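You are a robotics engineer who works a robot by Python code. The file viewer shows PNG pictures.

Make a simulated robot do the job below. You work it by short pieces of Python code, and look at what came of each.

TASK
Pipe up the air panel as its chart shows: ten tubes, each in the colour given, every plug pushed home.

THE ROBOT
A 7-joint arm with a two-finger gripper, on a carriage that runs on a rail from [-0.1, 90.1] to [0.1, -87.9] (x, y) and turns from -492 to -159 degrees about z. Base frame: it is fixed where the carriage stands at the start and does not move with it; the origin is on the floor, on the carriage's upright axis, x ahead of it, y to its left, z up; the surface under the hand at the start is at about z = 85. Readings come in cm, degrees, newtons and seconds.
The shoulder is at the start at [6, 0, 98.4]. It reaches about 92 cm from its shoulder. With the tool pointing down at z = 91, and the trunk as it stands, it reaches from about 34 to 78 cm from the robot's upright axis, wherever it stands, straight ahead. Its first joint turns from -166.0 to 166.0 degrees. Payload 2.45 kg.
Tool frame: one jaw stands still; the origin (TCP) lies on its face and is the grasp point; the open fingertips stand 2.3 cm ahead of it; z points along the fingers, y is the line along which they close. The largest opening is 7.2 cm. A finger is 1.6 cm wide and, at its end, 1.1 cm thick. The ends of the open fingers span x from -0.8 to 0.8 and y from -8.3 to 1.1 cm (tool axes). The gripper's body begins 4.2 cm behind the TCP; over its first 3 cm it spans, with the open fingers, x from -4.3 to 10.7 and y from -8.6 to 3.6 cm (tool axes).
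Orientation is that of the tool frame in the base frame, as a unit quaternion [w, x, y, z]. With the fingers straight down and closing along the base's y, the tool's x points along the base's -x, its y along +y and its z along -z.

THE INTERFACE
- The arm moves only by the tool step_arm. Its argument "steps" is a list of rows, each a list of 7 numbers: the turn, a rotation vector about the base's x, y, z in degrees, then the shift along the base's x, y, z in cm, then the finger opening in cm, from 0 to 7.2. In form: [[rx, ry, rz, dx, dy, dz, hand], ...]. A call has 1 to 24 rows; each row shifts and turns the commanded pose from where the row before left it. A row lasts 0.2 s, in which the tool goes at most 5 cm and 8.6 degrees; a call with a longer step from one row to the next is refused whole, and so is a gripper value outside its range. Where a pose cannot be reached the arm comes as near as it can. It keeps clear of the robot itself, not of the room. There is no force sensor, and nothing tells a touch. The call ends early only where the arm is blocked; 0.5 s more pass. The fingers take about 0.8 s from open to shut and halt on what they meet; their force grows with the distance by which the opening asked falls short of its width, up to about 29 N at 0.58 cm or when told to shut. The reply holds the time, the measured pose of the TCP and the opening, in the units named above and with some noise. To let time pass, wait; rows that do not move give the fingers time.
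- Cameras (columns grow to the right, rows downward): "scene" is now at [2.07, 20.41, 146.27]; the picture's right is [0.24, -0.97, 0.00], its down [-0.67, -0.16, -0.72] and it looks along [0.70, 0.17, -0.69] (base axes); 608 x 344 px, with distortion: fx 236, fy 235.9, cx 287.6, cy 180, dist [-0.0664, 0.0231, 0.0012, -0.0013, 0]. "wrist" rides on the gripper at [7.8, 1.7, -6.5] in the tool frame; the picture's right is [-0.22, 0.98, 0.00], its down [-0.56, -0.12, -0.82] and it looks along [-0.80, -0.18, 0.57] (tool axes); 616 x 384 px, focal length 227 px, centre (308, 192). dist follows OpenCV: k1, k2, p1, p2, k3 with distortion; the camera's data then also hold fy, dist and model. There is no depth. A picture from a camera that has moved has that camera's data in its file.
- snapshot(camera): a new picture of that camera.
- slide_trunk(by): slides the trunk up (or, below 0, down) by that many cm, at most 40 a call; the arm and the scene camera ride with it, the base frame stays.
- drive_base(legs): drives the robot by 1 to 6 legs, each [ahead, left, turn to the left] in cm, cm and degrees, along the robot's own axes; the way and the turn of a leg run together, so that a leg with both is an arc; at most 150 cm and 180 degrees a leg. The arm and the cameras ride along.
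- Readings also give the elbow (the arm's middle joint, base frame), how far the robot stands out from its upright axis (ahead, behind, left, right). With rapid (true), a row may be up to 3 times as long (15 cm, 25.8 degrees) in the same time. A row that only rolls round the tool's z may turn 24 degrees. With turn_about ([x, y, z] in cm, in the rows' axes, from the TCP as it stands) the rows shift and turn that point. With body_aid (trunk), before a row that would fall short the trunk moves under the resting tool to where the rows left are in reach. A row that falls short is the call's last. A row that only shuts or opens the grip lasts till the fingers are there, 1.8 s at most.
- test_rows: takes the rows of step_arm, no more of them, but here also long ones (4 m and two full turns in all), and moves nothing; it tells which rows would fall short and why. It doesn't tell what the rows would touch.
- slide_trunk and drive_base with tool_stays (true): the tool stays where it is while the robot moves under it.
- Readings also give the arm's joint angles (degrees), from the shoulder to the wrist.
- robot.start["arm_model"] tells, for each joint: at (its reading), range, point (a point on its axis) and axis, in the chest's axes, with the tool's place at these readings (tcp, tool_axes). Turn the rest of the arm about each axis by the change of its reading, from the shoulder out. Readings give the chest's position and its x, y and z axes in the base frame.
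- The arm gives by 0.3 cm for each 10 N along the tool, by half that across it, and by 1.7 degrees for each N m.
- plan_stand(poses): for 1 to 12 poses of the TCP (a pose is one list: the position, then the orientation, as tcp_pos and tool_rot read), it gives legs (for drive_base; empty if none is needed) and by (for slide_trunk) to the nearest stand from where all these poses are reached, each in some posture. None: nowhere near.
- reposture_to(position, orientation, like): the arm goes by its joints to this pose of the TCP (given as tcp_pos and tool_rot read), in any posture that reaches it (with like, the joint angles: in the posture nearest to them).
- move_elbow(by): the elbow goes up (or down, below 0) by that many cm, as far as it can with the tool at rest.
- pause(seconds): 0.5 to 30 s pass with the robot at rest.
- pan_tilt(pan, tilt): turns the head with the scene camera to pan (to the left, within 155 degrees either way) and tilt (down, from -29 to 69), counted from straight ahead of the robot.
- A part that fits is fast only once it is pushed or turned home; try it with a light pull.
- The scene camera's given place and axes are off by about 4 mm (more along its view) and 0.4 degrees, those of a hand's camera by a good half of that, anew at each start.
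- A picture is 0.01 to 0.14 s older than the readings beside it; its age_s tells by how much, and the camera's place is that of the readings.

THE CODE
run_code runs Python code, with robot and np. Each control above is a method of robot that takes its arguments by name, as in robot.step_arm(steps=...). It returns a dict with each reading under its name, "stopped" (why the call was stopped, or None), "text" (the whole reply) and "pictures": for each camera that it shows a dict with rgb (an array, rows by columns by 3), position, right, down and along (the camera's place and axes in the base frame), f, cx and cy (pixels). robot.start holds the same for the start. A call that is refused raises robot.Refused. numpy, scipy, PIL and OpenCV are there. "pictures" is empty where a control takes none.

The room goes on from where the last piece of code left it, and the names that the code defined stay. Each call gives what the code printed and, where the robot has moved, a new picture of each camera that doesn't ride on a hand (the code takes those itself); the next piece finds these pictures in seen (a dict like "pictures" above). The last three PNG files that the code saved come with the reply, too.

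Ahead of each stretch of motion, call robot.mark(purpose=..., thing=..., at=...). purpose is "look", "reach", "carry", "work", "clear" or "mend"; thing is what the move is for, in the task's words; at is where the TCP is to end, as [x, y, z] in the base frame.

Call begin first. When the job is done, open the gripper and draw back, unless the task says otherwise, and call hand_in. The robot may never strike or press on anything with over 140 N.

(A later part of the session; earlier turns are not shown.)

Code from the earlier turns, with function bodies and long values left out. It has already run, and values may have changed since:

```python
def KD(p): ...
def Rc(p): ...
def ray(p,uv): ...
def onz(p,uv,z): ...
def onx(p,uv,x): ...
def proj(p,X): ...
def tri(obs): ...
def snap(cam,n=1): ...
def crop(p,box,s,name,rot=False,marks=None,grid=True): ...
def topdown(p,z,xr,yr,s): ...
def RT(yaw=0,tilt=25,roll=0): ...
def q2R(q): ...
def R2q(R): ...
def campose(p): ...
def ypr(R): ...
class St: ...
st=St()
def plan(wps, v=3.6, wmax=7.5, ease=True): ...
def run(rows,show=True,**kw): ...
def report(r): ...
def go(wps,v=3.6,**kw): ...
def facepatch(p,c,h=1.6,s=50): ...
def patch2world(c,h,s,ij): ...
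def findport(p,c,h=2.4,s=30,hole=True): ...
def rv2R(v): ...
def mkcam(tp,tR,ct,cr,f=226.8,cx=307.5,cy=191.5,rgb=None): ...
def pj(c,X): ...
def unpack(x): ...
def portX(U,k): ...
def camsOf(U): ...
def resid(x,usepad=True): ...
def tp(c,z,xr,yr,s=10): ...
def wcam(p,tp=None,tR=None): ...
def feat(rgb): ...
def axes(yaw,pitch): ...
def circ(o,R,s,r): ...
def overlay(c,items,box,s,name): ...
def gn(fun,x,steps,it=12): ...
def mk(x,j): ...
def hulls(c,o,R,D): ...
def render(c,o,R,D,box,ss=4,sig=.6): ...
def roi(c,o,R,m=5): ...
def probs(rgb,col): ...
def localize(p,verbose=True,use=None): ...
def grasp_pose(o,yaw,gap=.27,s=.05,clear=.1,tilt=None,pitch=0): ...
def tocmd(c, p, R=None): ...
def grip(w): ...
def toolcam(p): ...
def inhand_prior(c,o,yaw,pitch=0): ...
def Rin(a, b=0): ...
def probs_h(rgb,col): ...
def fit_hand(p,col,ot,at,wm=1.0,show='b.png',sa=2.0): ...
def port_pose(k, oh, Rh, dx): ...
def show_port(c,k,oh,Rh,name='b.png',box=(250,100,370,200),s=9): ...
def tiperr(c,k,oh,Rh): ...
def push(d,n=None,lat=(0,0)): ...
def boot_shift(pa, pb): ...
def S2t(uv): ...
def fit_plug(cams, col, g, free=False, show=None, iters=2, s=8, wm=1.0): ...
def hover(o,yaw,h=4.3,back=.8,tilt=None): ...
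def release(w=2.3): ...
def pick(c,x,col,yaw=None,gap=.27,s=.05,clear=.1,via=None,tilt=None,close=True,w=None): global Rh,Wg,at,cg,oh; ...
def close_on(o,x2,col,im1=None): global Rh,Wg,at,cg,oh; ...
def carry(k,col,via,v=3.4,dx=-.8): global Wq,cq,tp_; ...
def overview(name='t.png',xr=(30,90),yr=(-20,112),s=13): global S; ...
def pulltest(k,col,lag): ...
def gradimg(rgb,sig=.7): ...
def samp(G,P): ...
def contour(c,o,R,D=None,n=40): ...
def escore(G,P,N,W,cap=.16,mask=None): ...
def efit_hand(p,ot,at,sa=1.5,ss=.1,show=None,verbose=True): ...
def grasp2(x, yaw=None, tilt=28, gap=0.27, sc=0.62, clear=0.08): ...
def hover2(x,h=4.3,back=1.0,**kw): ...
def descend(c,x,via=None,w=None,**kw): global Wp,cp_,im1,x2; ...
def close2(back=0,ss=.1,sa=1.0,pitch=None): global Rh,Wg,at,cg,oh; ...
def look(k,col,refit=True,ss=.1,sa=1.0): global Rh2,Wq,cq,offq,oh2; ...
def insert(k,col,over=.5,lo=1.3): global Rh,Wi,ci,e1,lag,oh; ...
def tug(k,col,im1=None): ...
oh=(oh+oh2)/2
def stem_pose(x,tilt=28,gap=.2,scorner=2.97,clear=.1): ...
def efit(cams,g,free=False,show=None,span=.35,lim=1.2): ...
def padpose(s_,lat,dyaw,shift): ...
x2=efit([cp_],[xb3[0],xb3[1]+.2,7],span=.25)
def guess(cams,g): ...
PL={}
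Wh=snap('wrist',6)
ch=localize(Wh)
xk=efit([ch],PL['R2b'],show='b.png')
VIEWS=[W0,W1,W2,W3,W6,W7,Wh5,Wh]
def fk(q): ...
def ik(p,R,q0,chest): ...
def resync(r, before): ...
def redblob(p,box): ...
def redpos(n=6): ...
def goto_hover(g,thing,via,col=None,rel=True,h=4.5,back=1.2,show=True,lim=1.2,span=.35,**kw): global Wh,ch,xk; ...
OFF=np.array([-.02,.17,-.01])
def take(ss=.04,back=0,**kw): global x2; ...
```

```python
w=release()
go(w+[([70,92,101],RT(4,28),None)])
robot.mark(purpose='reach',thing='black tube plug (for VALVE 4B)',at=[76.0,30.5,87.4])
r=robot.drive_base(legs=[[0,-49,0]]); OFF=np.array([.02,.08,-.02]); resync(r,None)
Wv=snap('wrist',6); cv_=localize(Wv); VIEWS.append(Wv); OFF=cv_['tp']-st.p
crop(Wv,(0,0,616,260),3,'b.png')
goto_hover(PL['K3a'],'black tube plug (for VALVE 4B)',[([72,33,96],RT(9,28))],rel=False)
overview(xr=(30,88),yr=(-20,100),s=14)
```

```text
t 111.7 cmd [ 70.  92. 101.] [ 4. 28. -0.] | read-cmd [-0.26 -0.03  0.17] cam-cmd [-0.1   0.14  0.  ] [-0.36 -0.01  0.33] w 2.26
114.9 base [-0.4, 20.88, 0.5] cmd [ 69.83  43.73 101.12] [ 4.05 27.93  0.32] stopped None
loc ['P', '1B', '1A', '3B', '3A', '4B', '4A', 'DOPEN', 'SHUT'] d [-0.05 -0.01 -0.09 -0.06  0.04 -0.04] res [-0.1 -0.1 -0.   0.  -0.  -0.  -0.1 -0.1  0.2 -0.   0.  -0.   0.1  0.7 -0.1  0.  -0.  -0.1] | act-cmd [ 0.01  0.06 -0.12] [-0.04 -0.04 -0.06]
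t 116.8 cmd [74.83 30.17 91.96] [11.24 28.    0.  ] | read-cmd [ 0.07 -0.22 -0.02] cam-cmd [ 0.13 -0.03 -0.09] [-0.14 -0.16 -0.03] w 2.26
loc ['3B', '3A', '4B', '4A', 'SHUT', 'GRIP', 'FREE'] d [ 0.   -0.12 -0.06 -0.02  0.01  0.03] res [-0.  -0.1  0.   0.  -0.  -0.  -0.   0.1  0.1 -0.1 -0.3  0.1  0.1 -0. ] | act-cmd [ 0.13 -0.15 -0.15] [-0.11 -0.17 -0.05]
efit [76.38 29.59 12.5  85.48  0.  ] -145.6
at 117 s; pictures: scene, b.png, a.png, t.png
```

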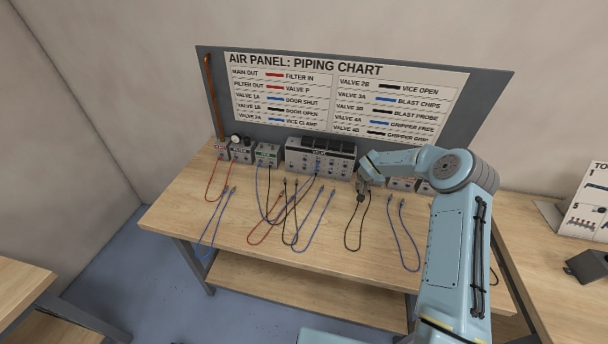

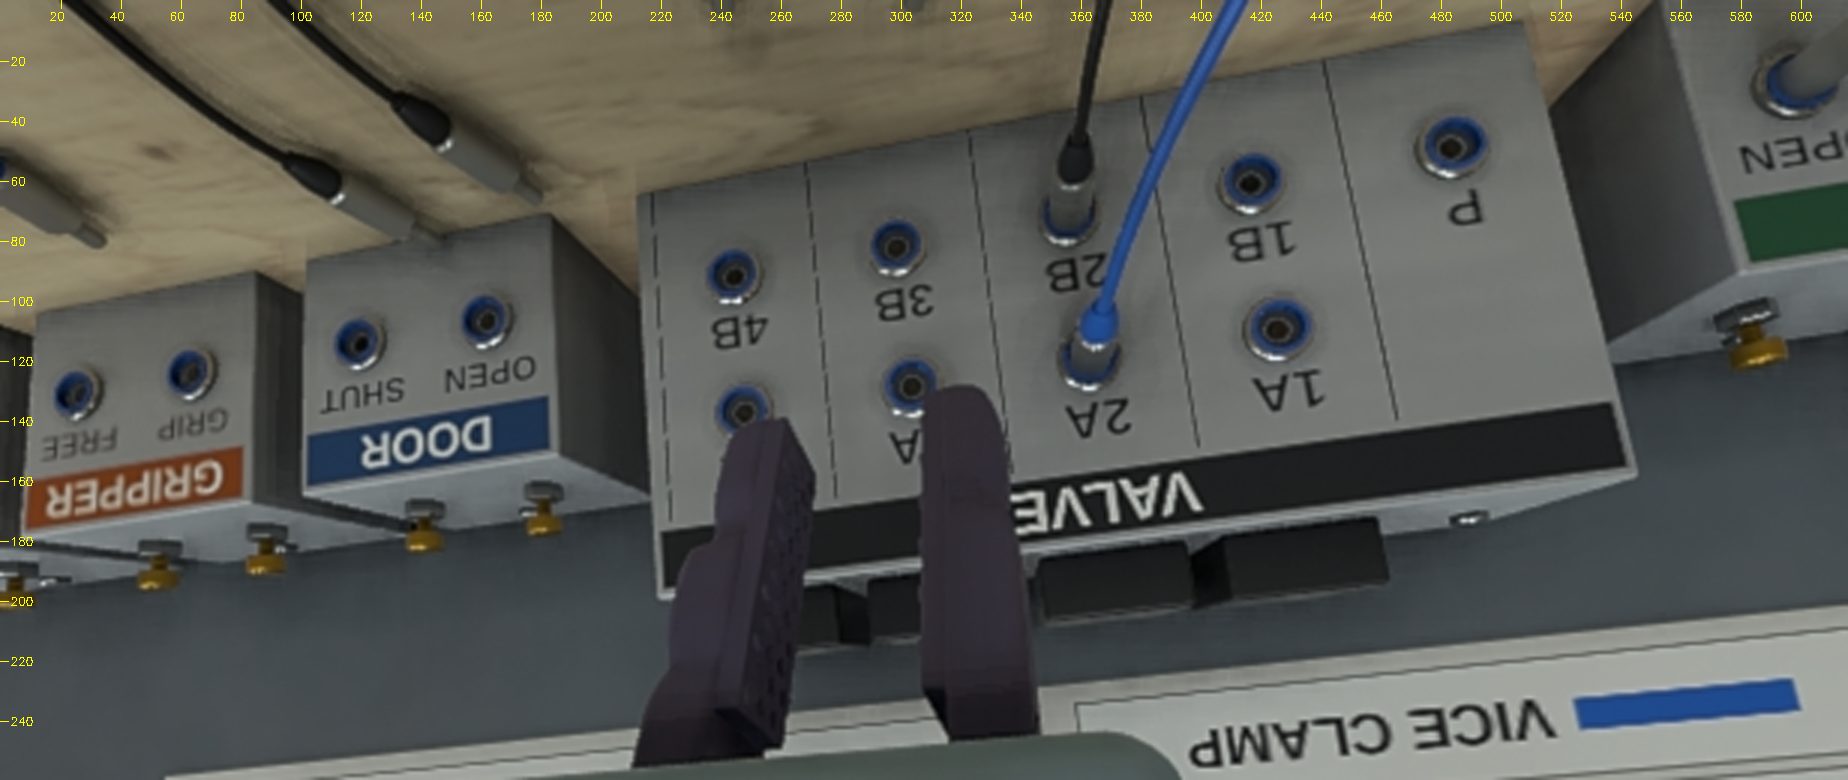

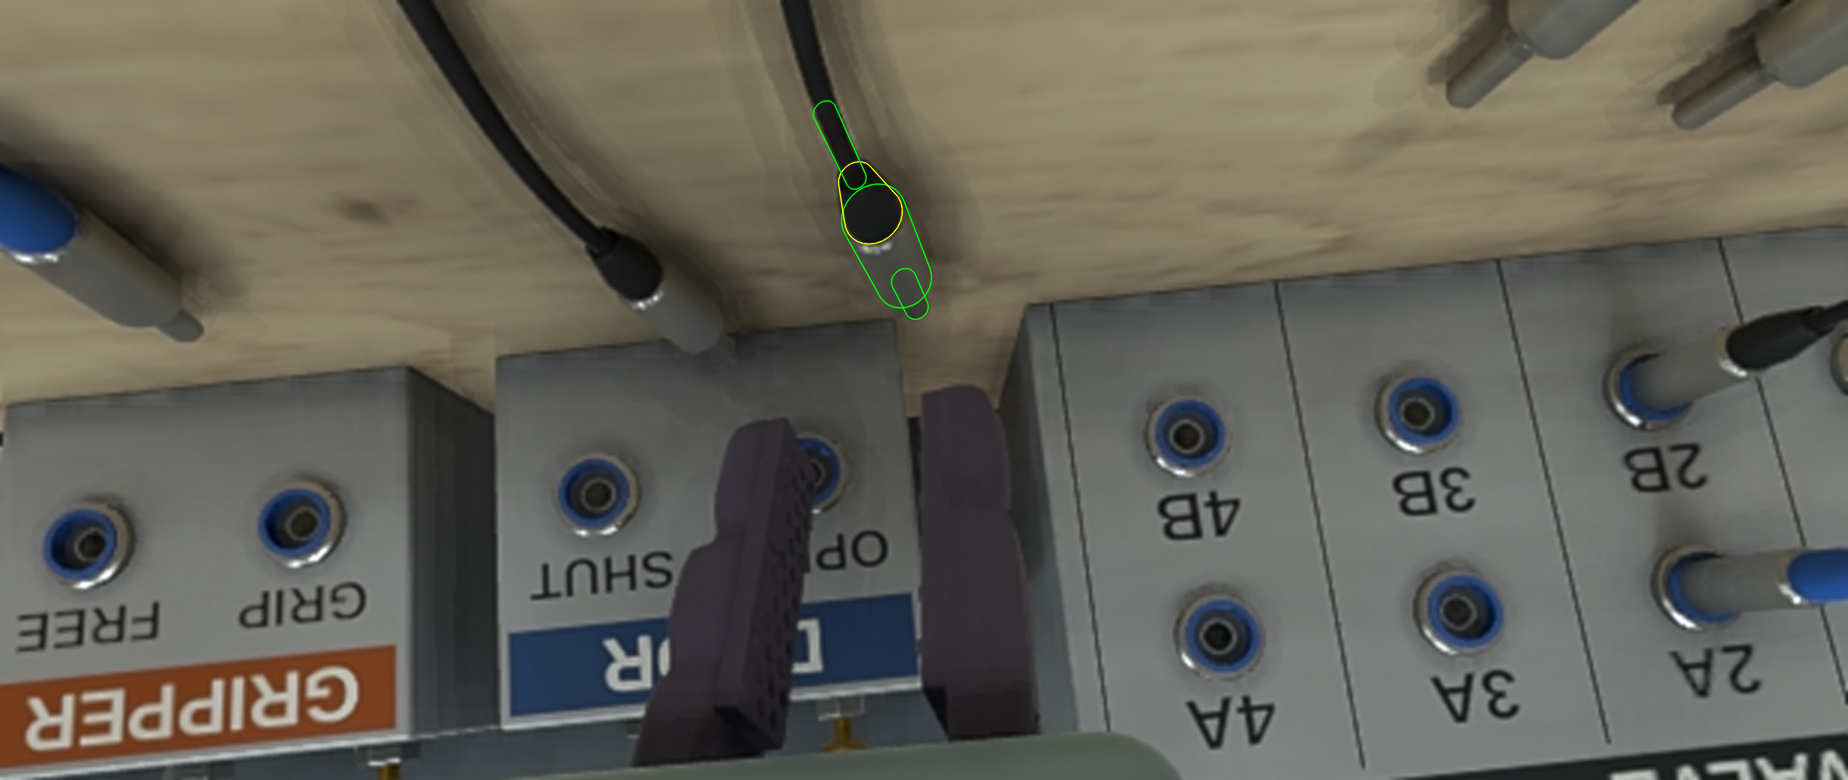

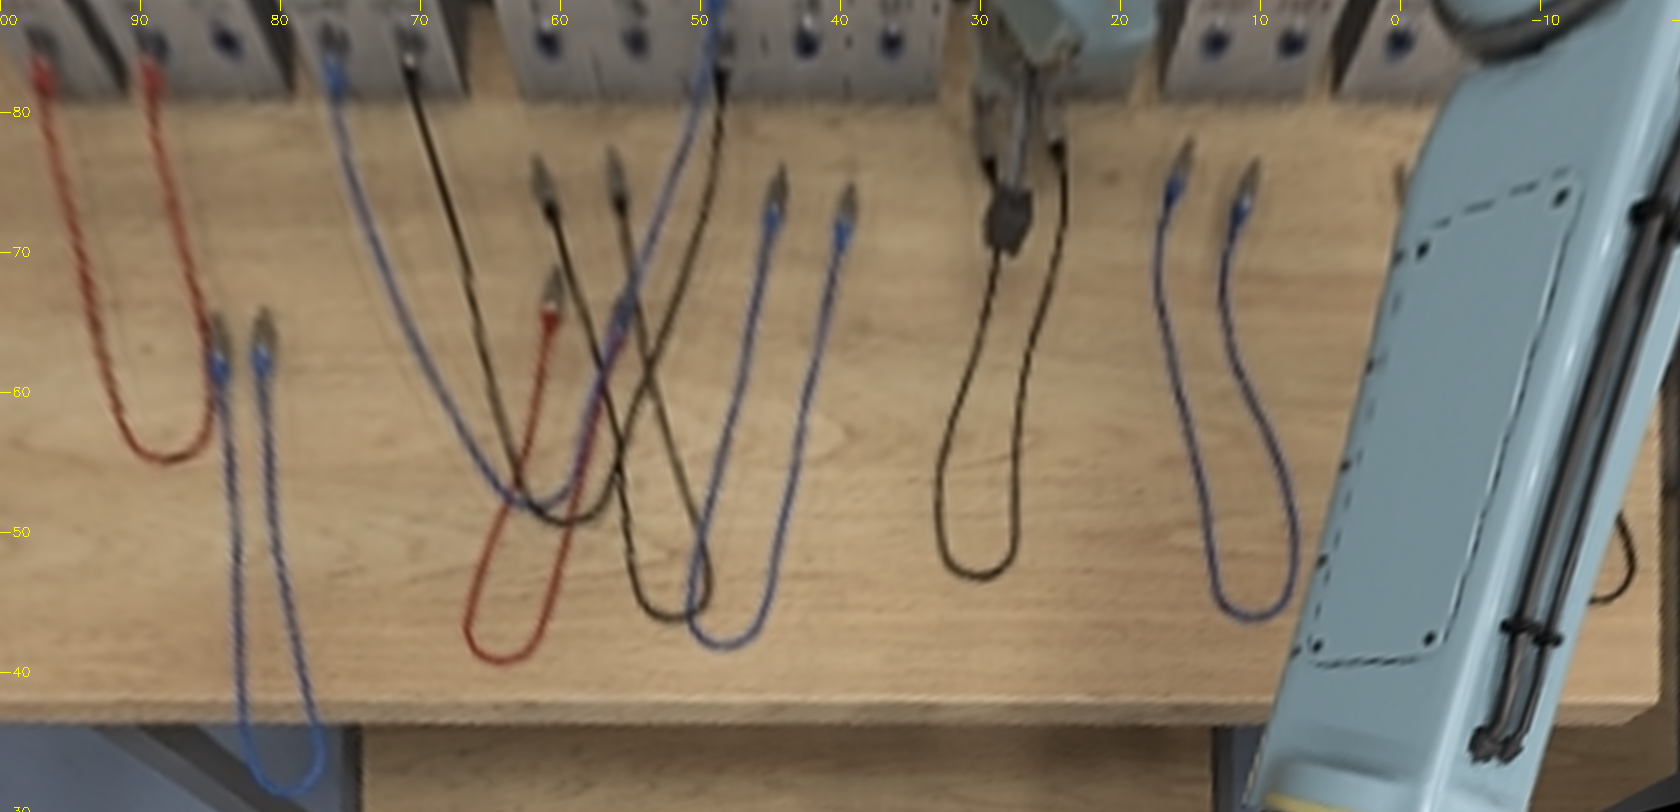

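```python
OFF=np.array([.12,-.08,-.1])
if take():
    carry('4B','black',[(st.p+[-.6,0.2,2.5],None)],v=2.2)
```

```text
grasp [76.03 30.45 87.34] body corner x 79.46
efit [76.37 29.58 12.32 85.48  0.41] -250.8
before closing: plug in tool [ 0.71 -1.03  1.78] finger corner over table 0.12
t 118.9 cmd [75.91 30.6  87.5 ] [12.6  28.18  0.05] | read-cmd [-0.14  0.08 -0.07] cam-cmd [ 0.1  -0.05  0.05] [-0.19  0.18 -0.08] w 1.16
ehand [-0.01 -0.05  0.   -0.43 -0.28] -88.0 o [ 0.71 -0.75  1.78] tip [-2.4  -0.77  3.42]
t 120.9 cmd [76.22 37.56 90.87] [ 0.28 27.9   0.  ] | read-cmd [-0.22 -0.02 -0.09] cam-cmd [-0.08 -0.03 -0.12] [ 0.03  0.04 -0.03] w 1.16
loc ['3B', '3A', 'DOPEN', 'SHUT'] d [ 0.08  0.01 -0.08 -0.09 -0.    0.01] res [-0.1  0.   0.1 -0.1  0.  -0.1  0.   0.1] | act-cmd [-0.   -0.02 -0.2 ] [ 0.04  0.04 -0.12]
ehand [ 0.01 -0.01  0.   -0.9  -0.25] -102.2 o [ 0.71 -0.74  1.78] tip [-2.43 -0.75  3.37]
tip-port [-0.92  0.05 -0.04] yaw,pitch [0.07 0.94]
at 121 s; pictures: scene, g.png, b.png
```

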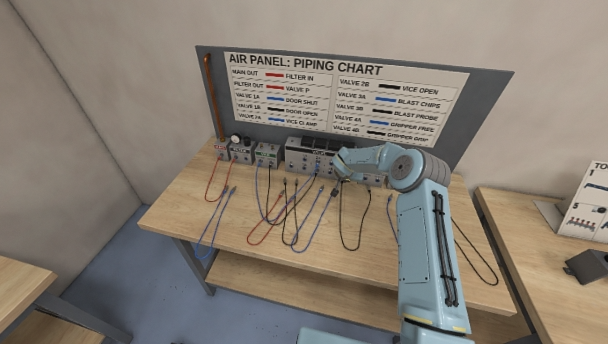

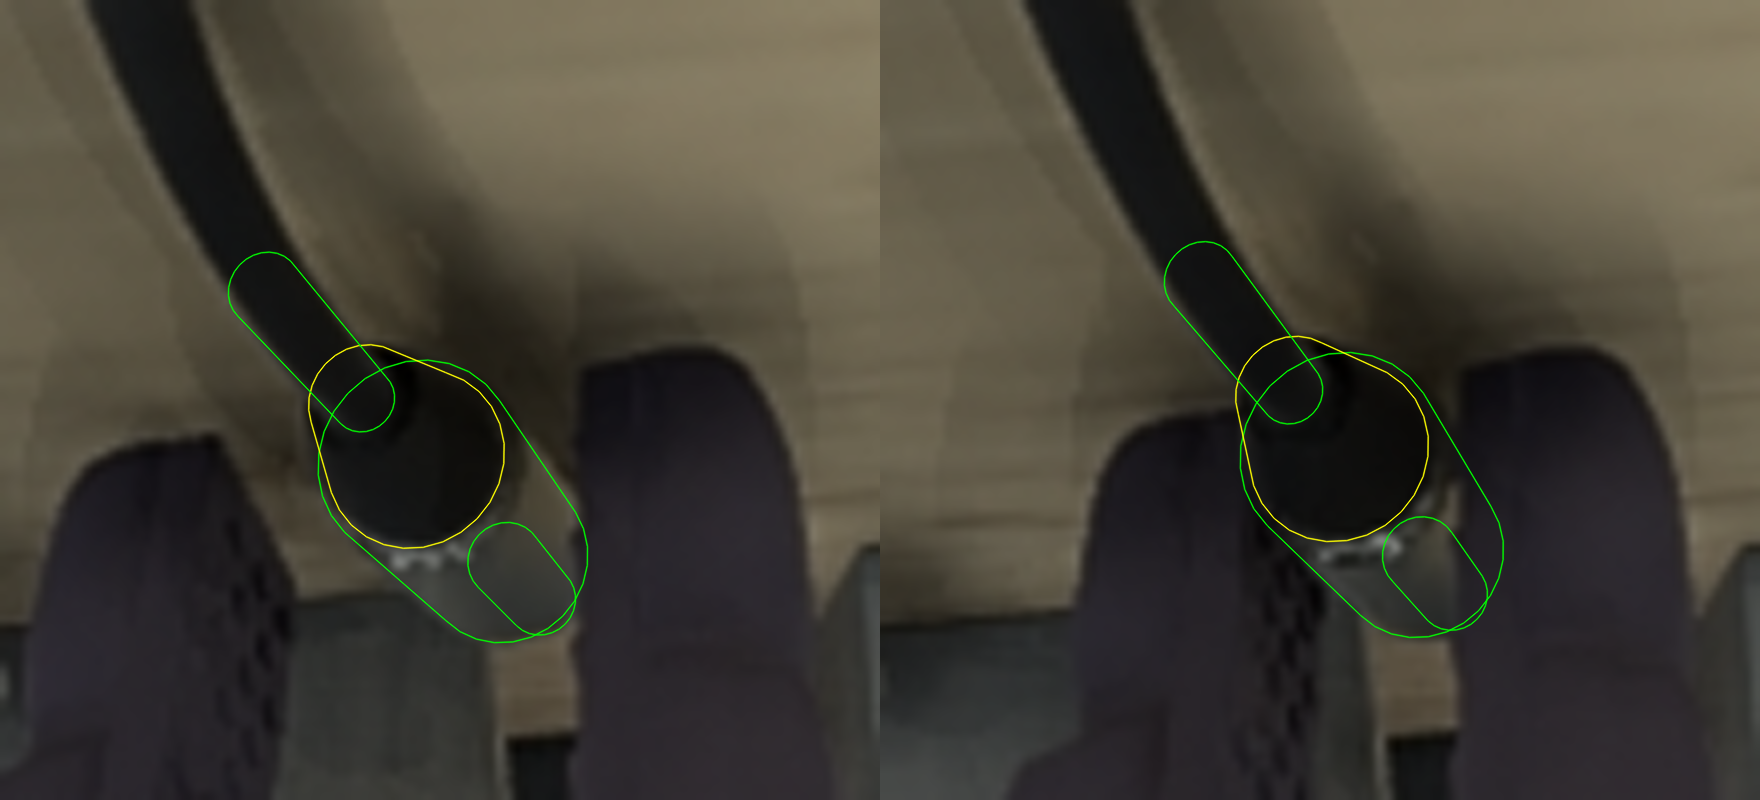

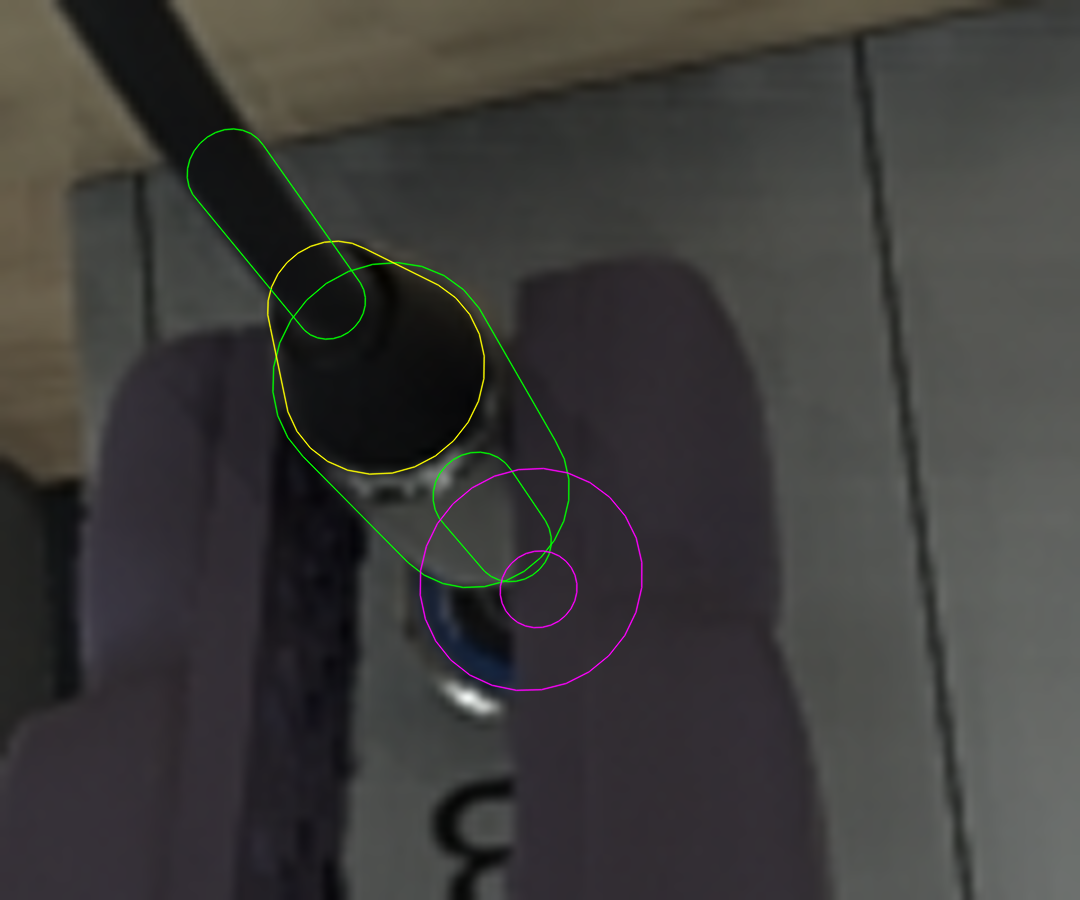

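```python
OFF=np.array([.02,-.05,-.15])
if insert('4B','black',over=.55):
    goto_hover(PL['B4a'],'blue tube plug (for VALVE 4A)',[([73.5,28,96],RT(-8,28))])
    overview(xr=(30,88),yr=(-20,65),s=16)
```

```text
tip-port [-0.92  0.06 -0.1 ] yaw,pitch [0.04 0.04]
tip-port [ 1.48 -0.05 -0.04] yaw,pitch [-0.41 -0.6 ]
ehand [ 0.02 -0.02 -0.   -1.16 -0.28] -112.0 o [ 0.7  -0.74  1.79] tip [-2.45 -0.76  3.37]
lag 0.55 tilt change -0.63 n ports 4
tip-port [ 1.48 -0.05 -0.03] yaw,pitch [-0.04  0.2 ]
HOME
t 126.1 cmd [73.55 17.77 91.99] [-20.04  28.    -0.  ] | read-cmd [ 0.05 -0.09 -0.03] cam-cmd [ 0.12 -0.11 -0.  ] [-0.06  0.17  0.11] w 2.25
loc ['DOPEN', 'SHUT', 'CHIPS'] d [ 0.12  0.1  -0.06 -0.01  0.    0.02] res [-0.   0.   0.1 -0.1  0.1  0. ] | act-cmd [ 0.24 -0.01 -0.07] [-0.04  0.17  0.1 ]
efit [ 74.49  16.39 -18.44  85.48   0.  ] -195.1
at 126 s; pictures: scene, i.png, a.png, t.png
```

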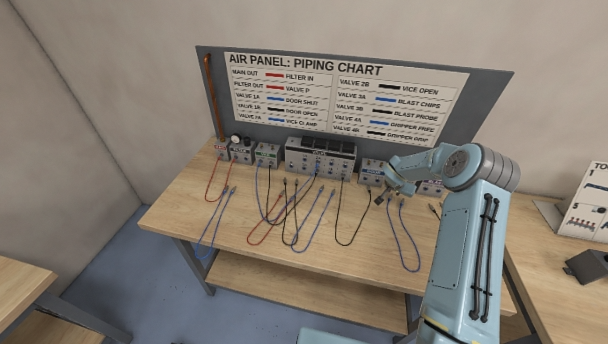

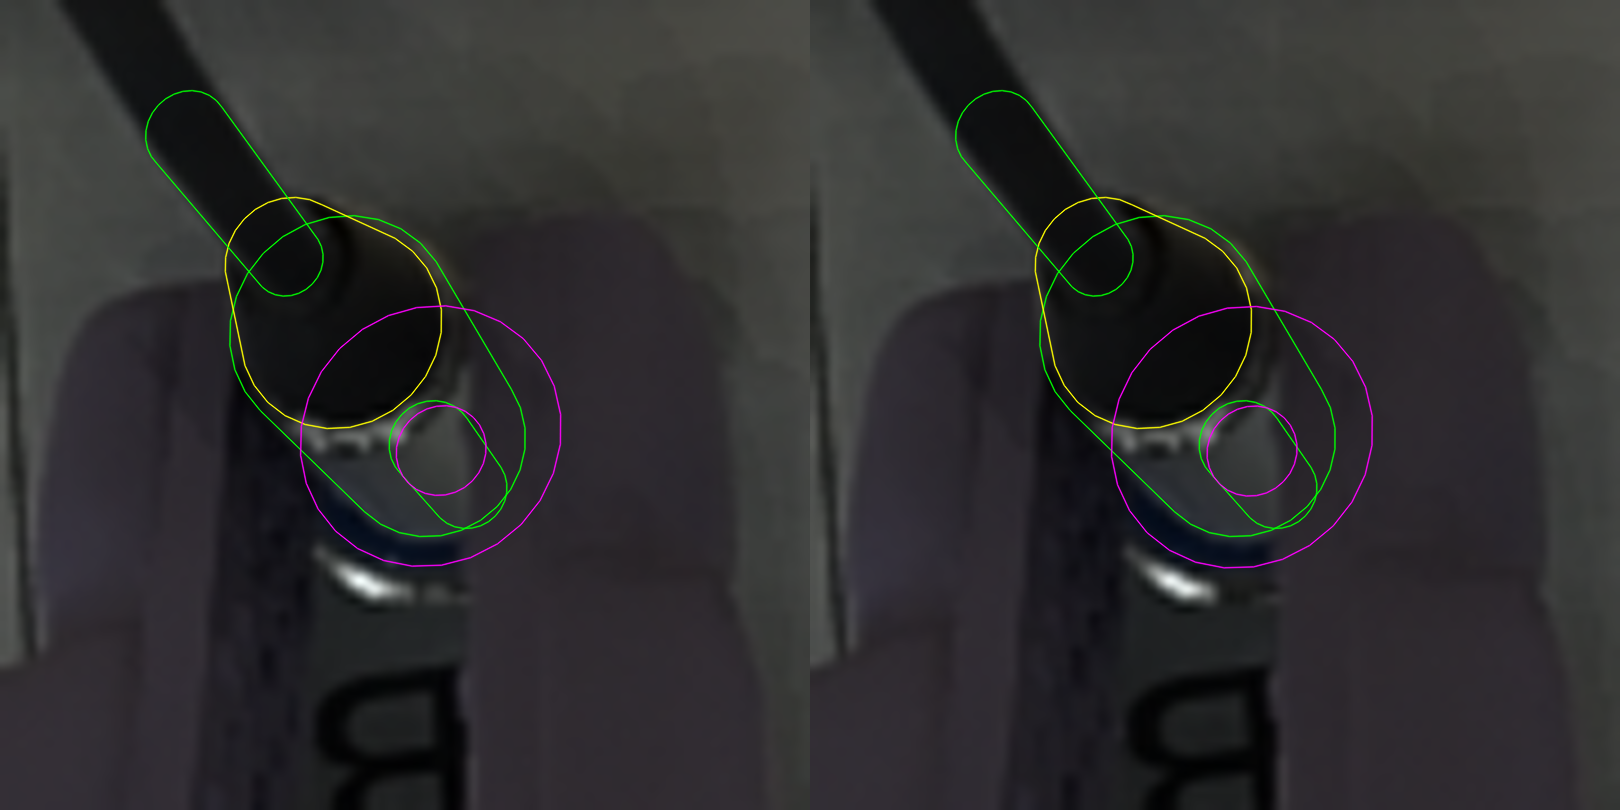

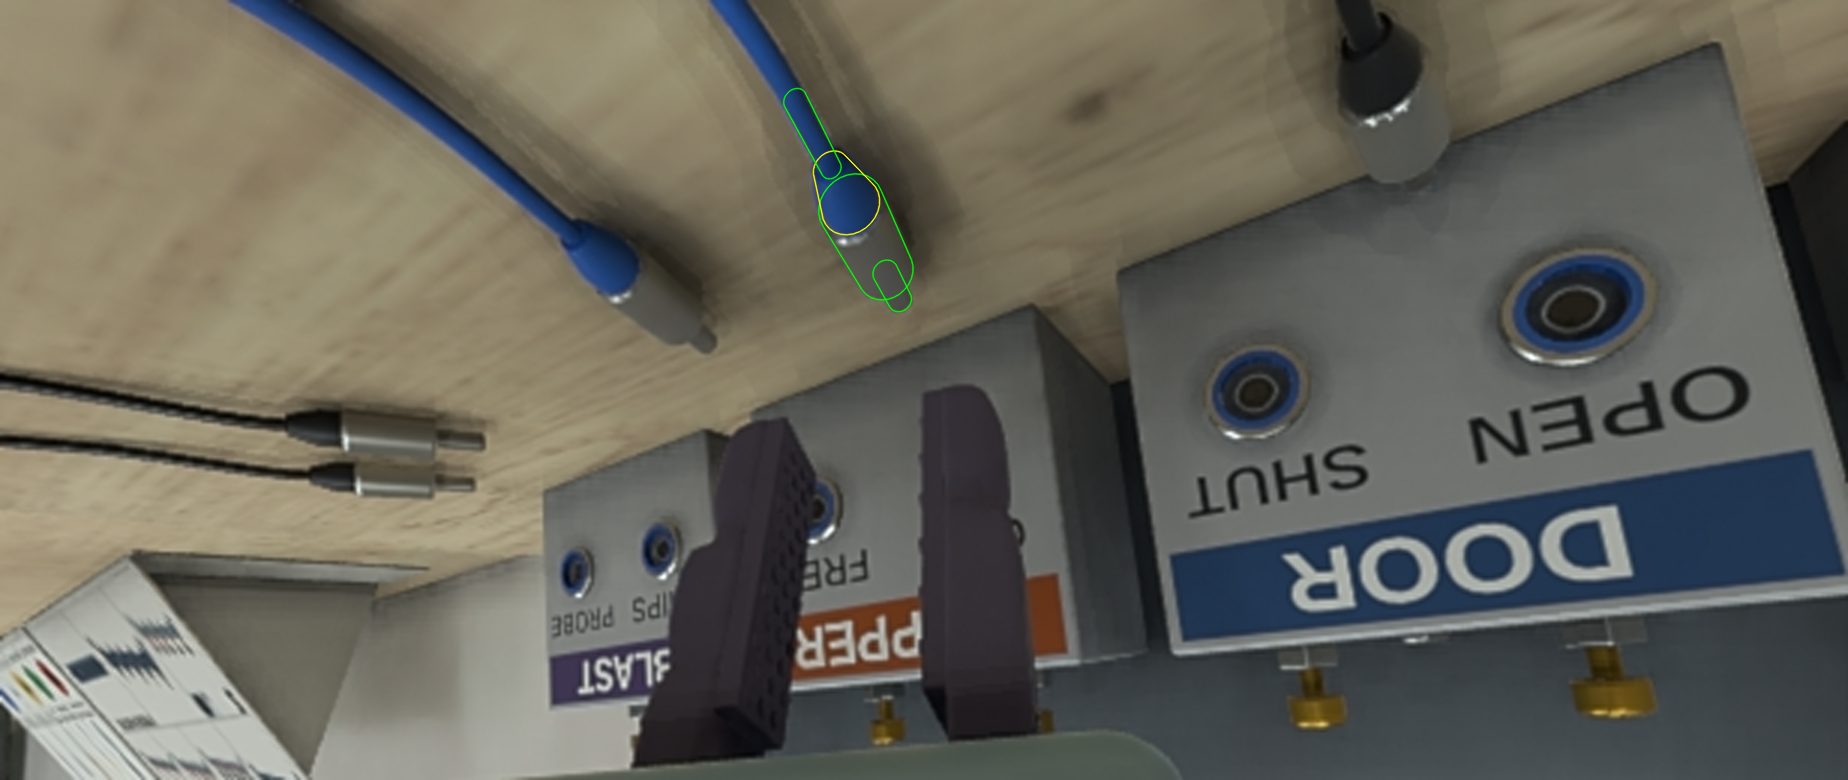

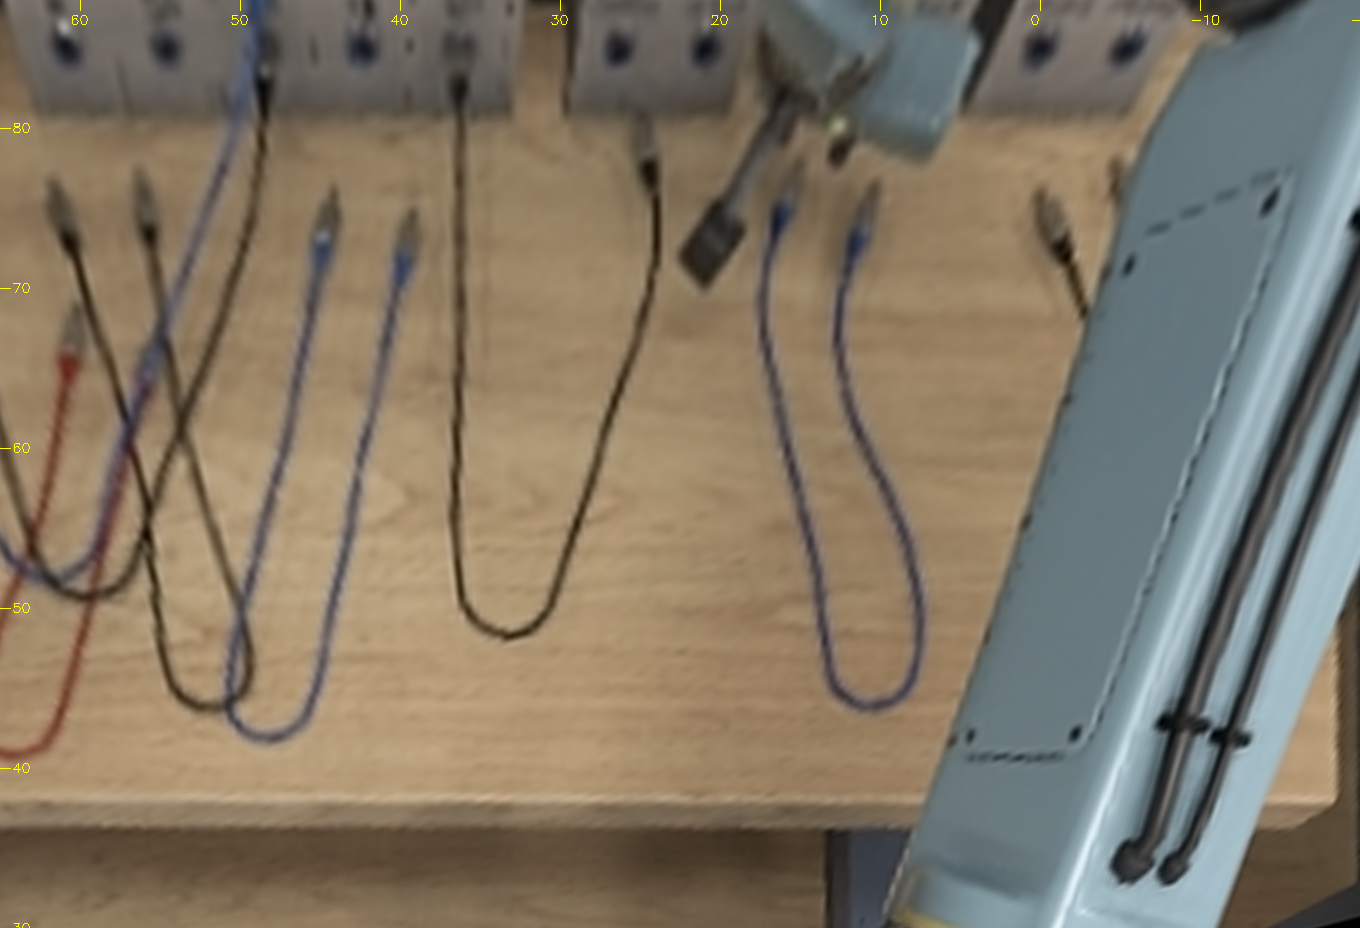

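```python
if take():
    carry('4A','blue',[(st.p+[-.6,0.2,3],None),([70,22,97],RT(-10,28)),([68,33,98],RT(0,28))],v=3)
    overview(xr=(30,88),yr=(-20,65),s=14)
```

```text
grasp [74.64 17.31 87.34] body corner x 77.32
efit [ 74.46  16.39 -18.11  85.47   0.68] -337.3
before closing: plug in tool [ 0.56 -0.98  1.87] finger corner over table 0.12
t 128.2 cmd [74.4  17.32 87.41] [-18.4   27.82  -0.09] | read-cmd [-0.05 -0.05  0.02] cam-cmd [-0.15  0.16  0.05] [-0.2   0.22  0.07] w 1.14
ehand [-0.01 -0.06 -0.02 -0.3  -0.12] -115.0 o [ 0.57 -0.76  1.9 ] tip [-2.55 -0.77  3.53]
t 131.4 cmd [76.15 37.54 95.95] [ 0.12 27.74  0.  ] | read-cmd [-0.06 -0.13 -0.22] cam-cmd [ 0.06 -0.09 -0.14] [-0.16  0.08 -0.07] w 1.14
loc ['3B', '3A', 'DOPEN', 'SHUT'] d [ 0.01 -0.01 -0.08 -0.03 -0.   -0.01] res [-0.1  0.   0.1 -0.1  0.1  0.1 -0.1 -0. ] | act-cmd [ 0.07 -0.1  -0.22] [-0.17  0.08 -0.1 ]
ehand [-0.04 -0.02  0.03 -1.21 -0.19] -120.3 o [ 0.59 -0.75  1.85] tip [-2.56 -0.76  3.42]
tip-port [-0.79 -0.08  0.04] yaw,pitch [-0.25  1.28]
at 131 s; pictures: scene, g.png, b.png, t.png
```

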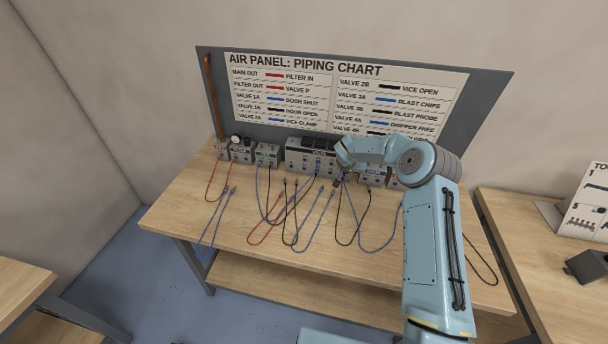

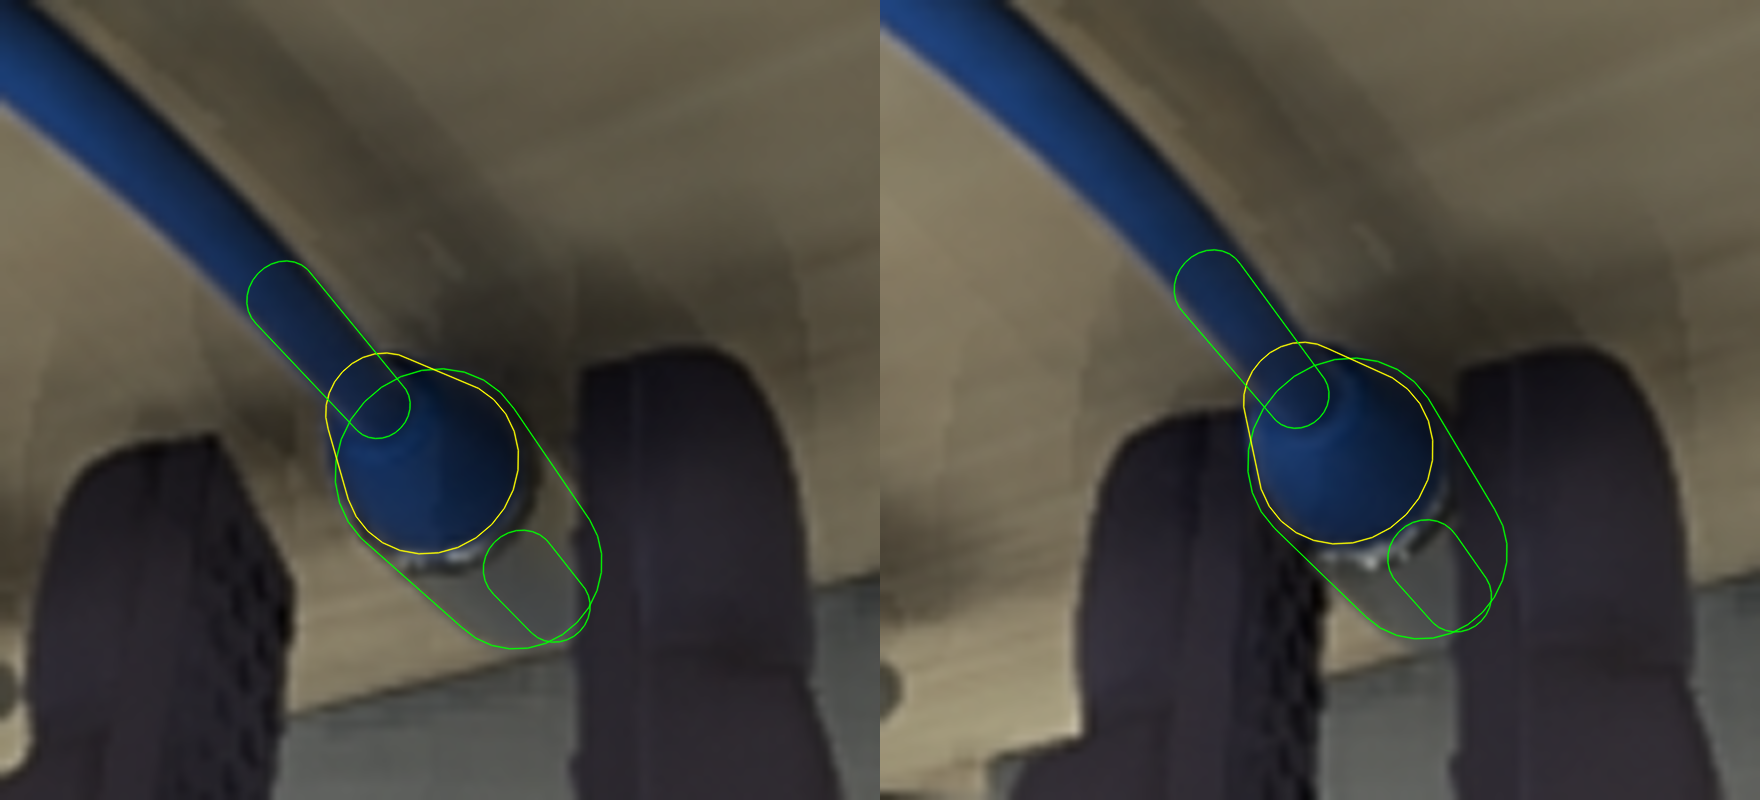

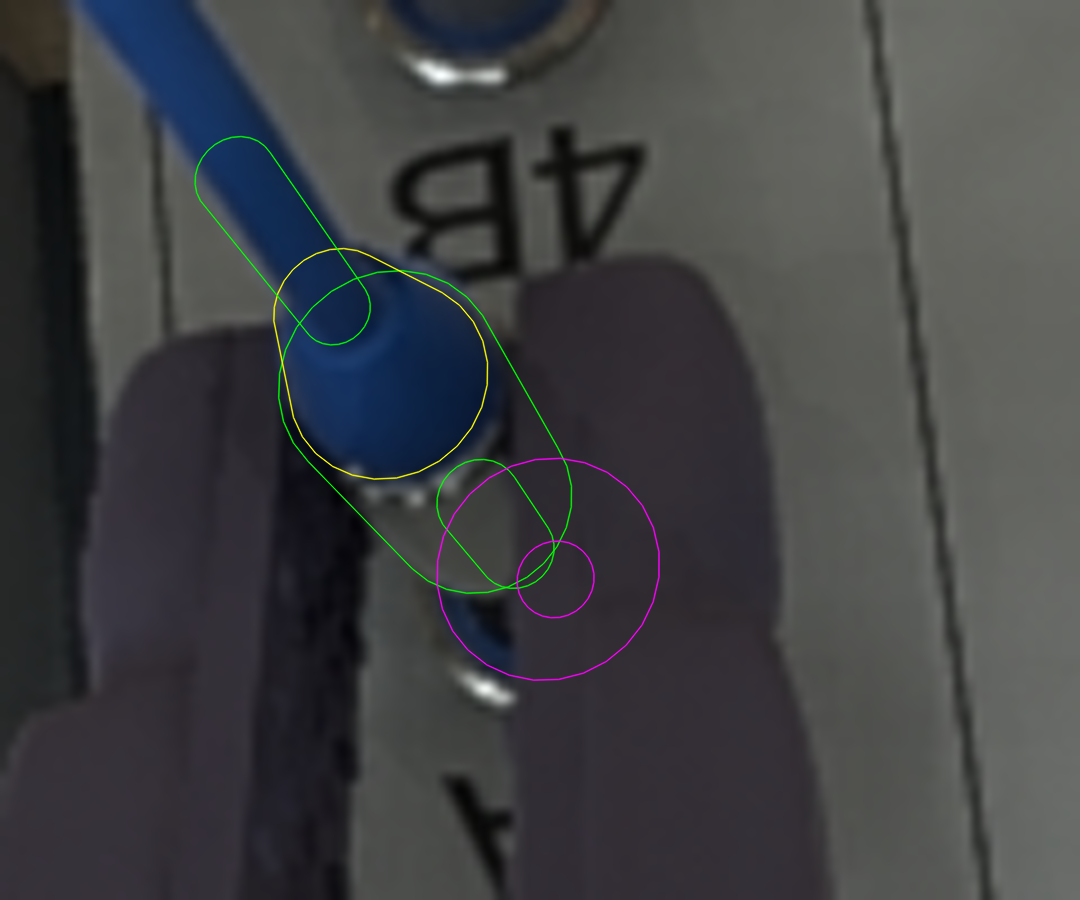

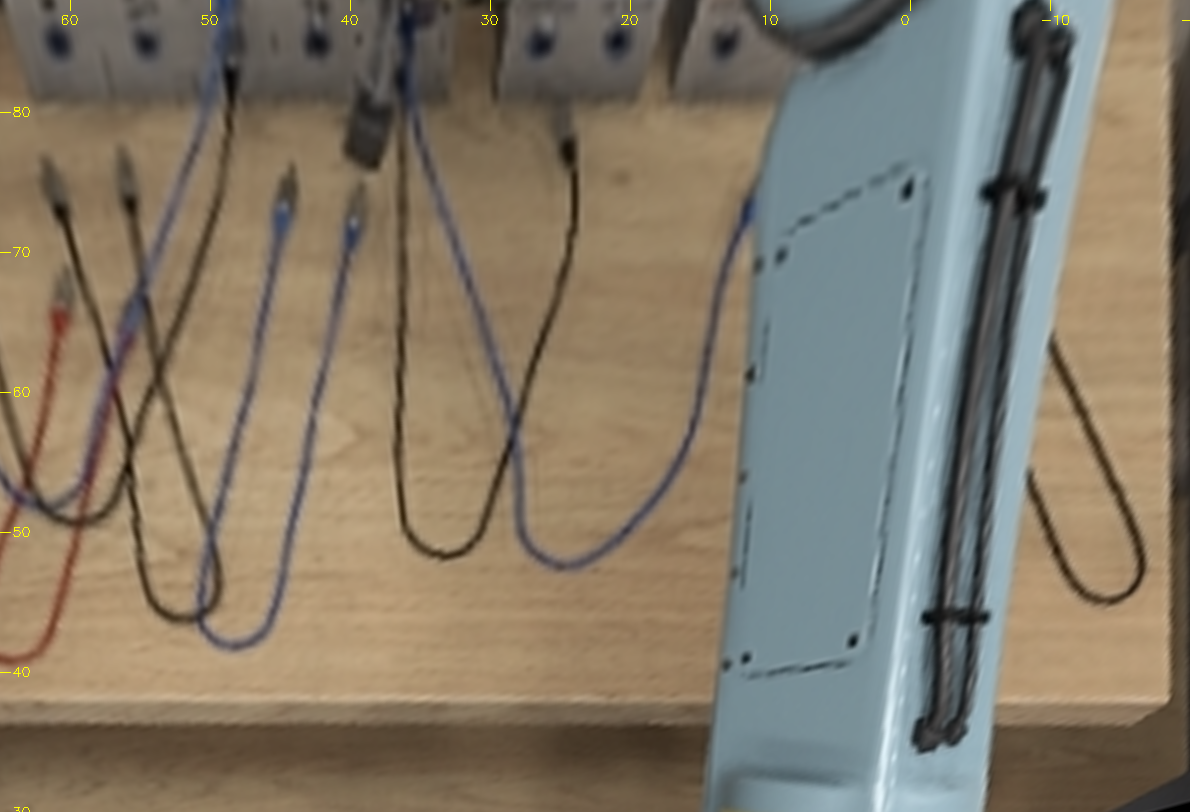

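```python
grasp2.__defaults__=(None,28,.27,.72,.08)
if insert('4A','blue',over=.55):
    OFF=np.array([.08,-.05,-.12])
    goto_hover([73.2,11.4,-22],'blue tube plug (for GRIPPER FREE)',[([73.5,28,99.5],RT(-8,28)),([72,16,95.5],RT(-18,28))],lim=1.6)
```

```text
tip-port [-0.75 -0.06 -0.06] yaw,pitch [-0.17  0.08]
tip-port [ 1.5  -0.02 -0.1 ] yaw,pitch [-0.61 -0.7 ]
ehand [-0.2   0.01  0.06 -1.26 -0.16] -131.3 o [ 0.71 -0.72  1.75] tip [-2.44 -0.73  3.32]
lag 0.52 tilt change -0.77 n ports 3
tip-port [ 1.49 -0.02 -0.08] yaw,pitch [-0.27  0.24]
HOME
t 137.5 cmd [72.31 12.77 91.96] [-22.  28.  -0.] | read-cmd [-0.16 -0.03 -0.01] cam-cmd [ 0.02  0.   -0.1 ] [ 0.05 -0.03  0.19] w 2.3
loc ['SHUT', 'GRIP'] d [ 0.03  0.08 -0.08 -0.01  0.01  0.01] res [-0.  -0.   0.1  0. ] | act-cmd [ 0.04  0.08 -0.18] [ 0.05 -0.03  0.18]
efit [ 71.63  11.75 -11.05  85.48   0.  ] -45.2
at 137 s; pictures: scene, i.png, a.png
```

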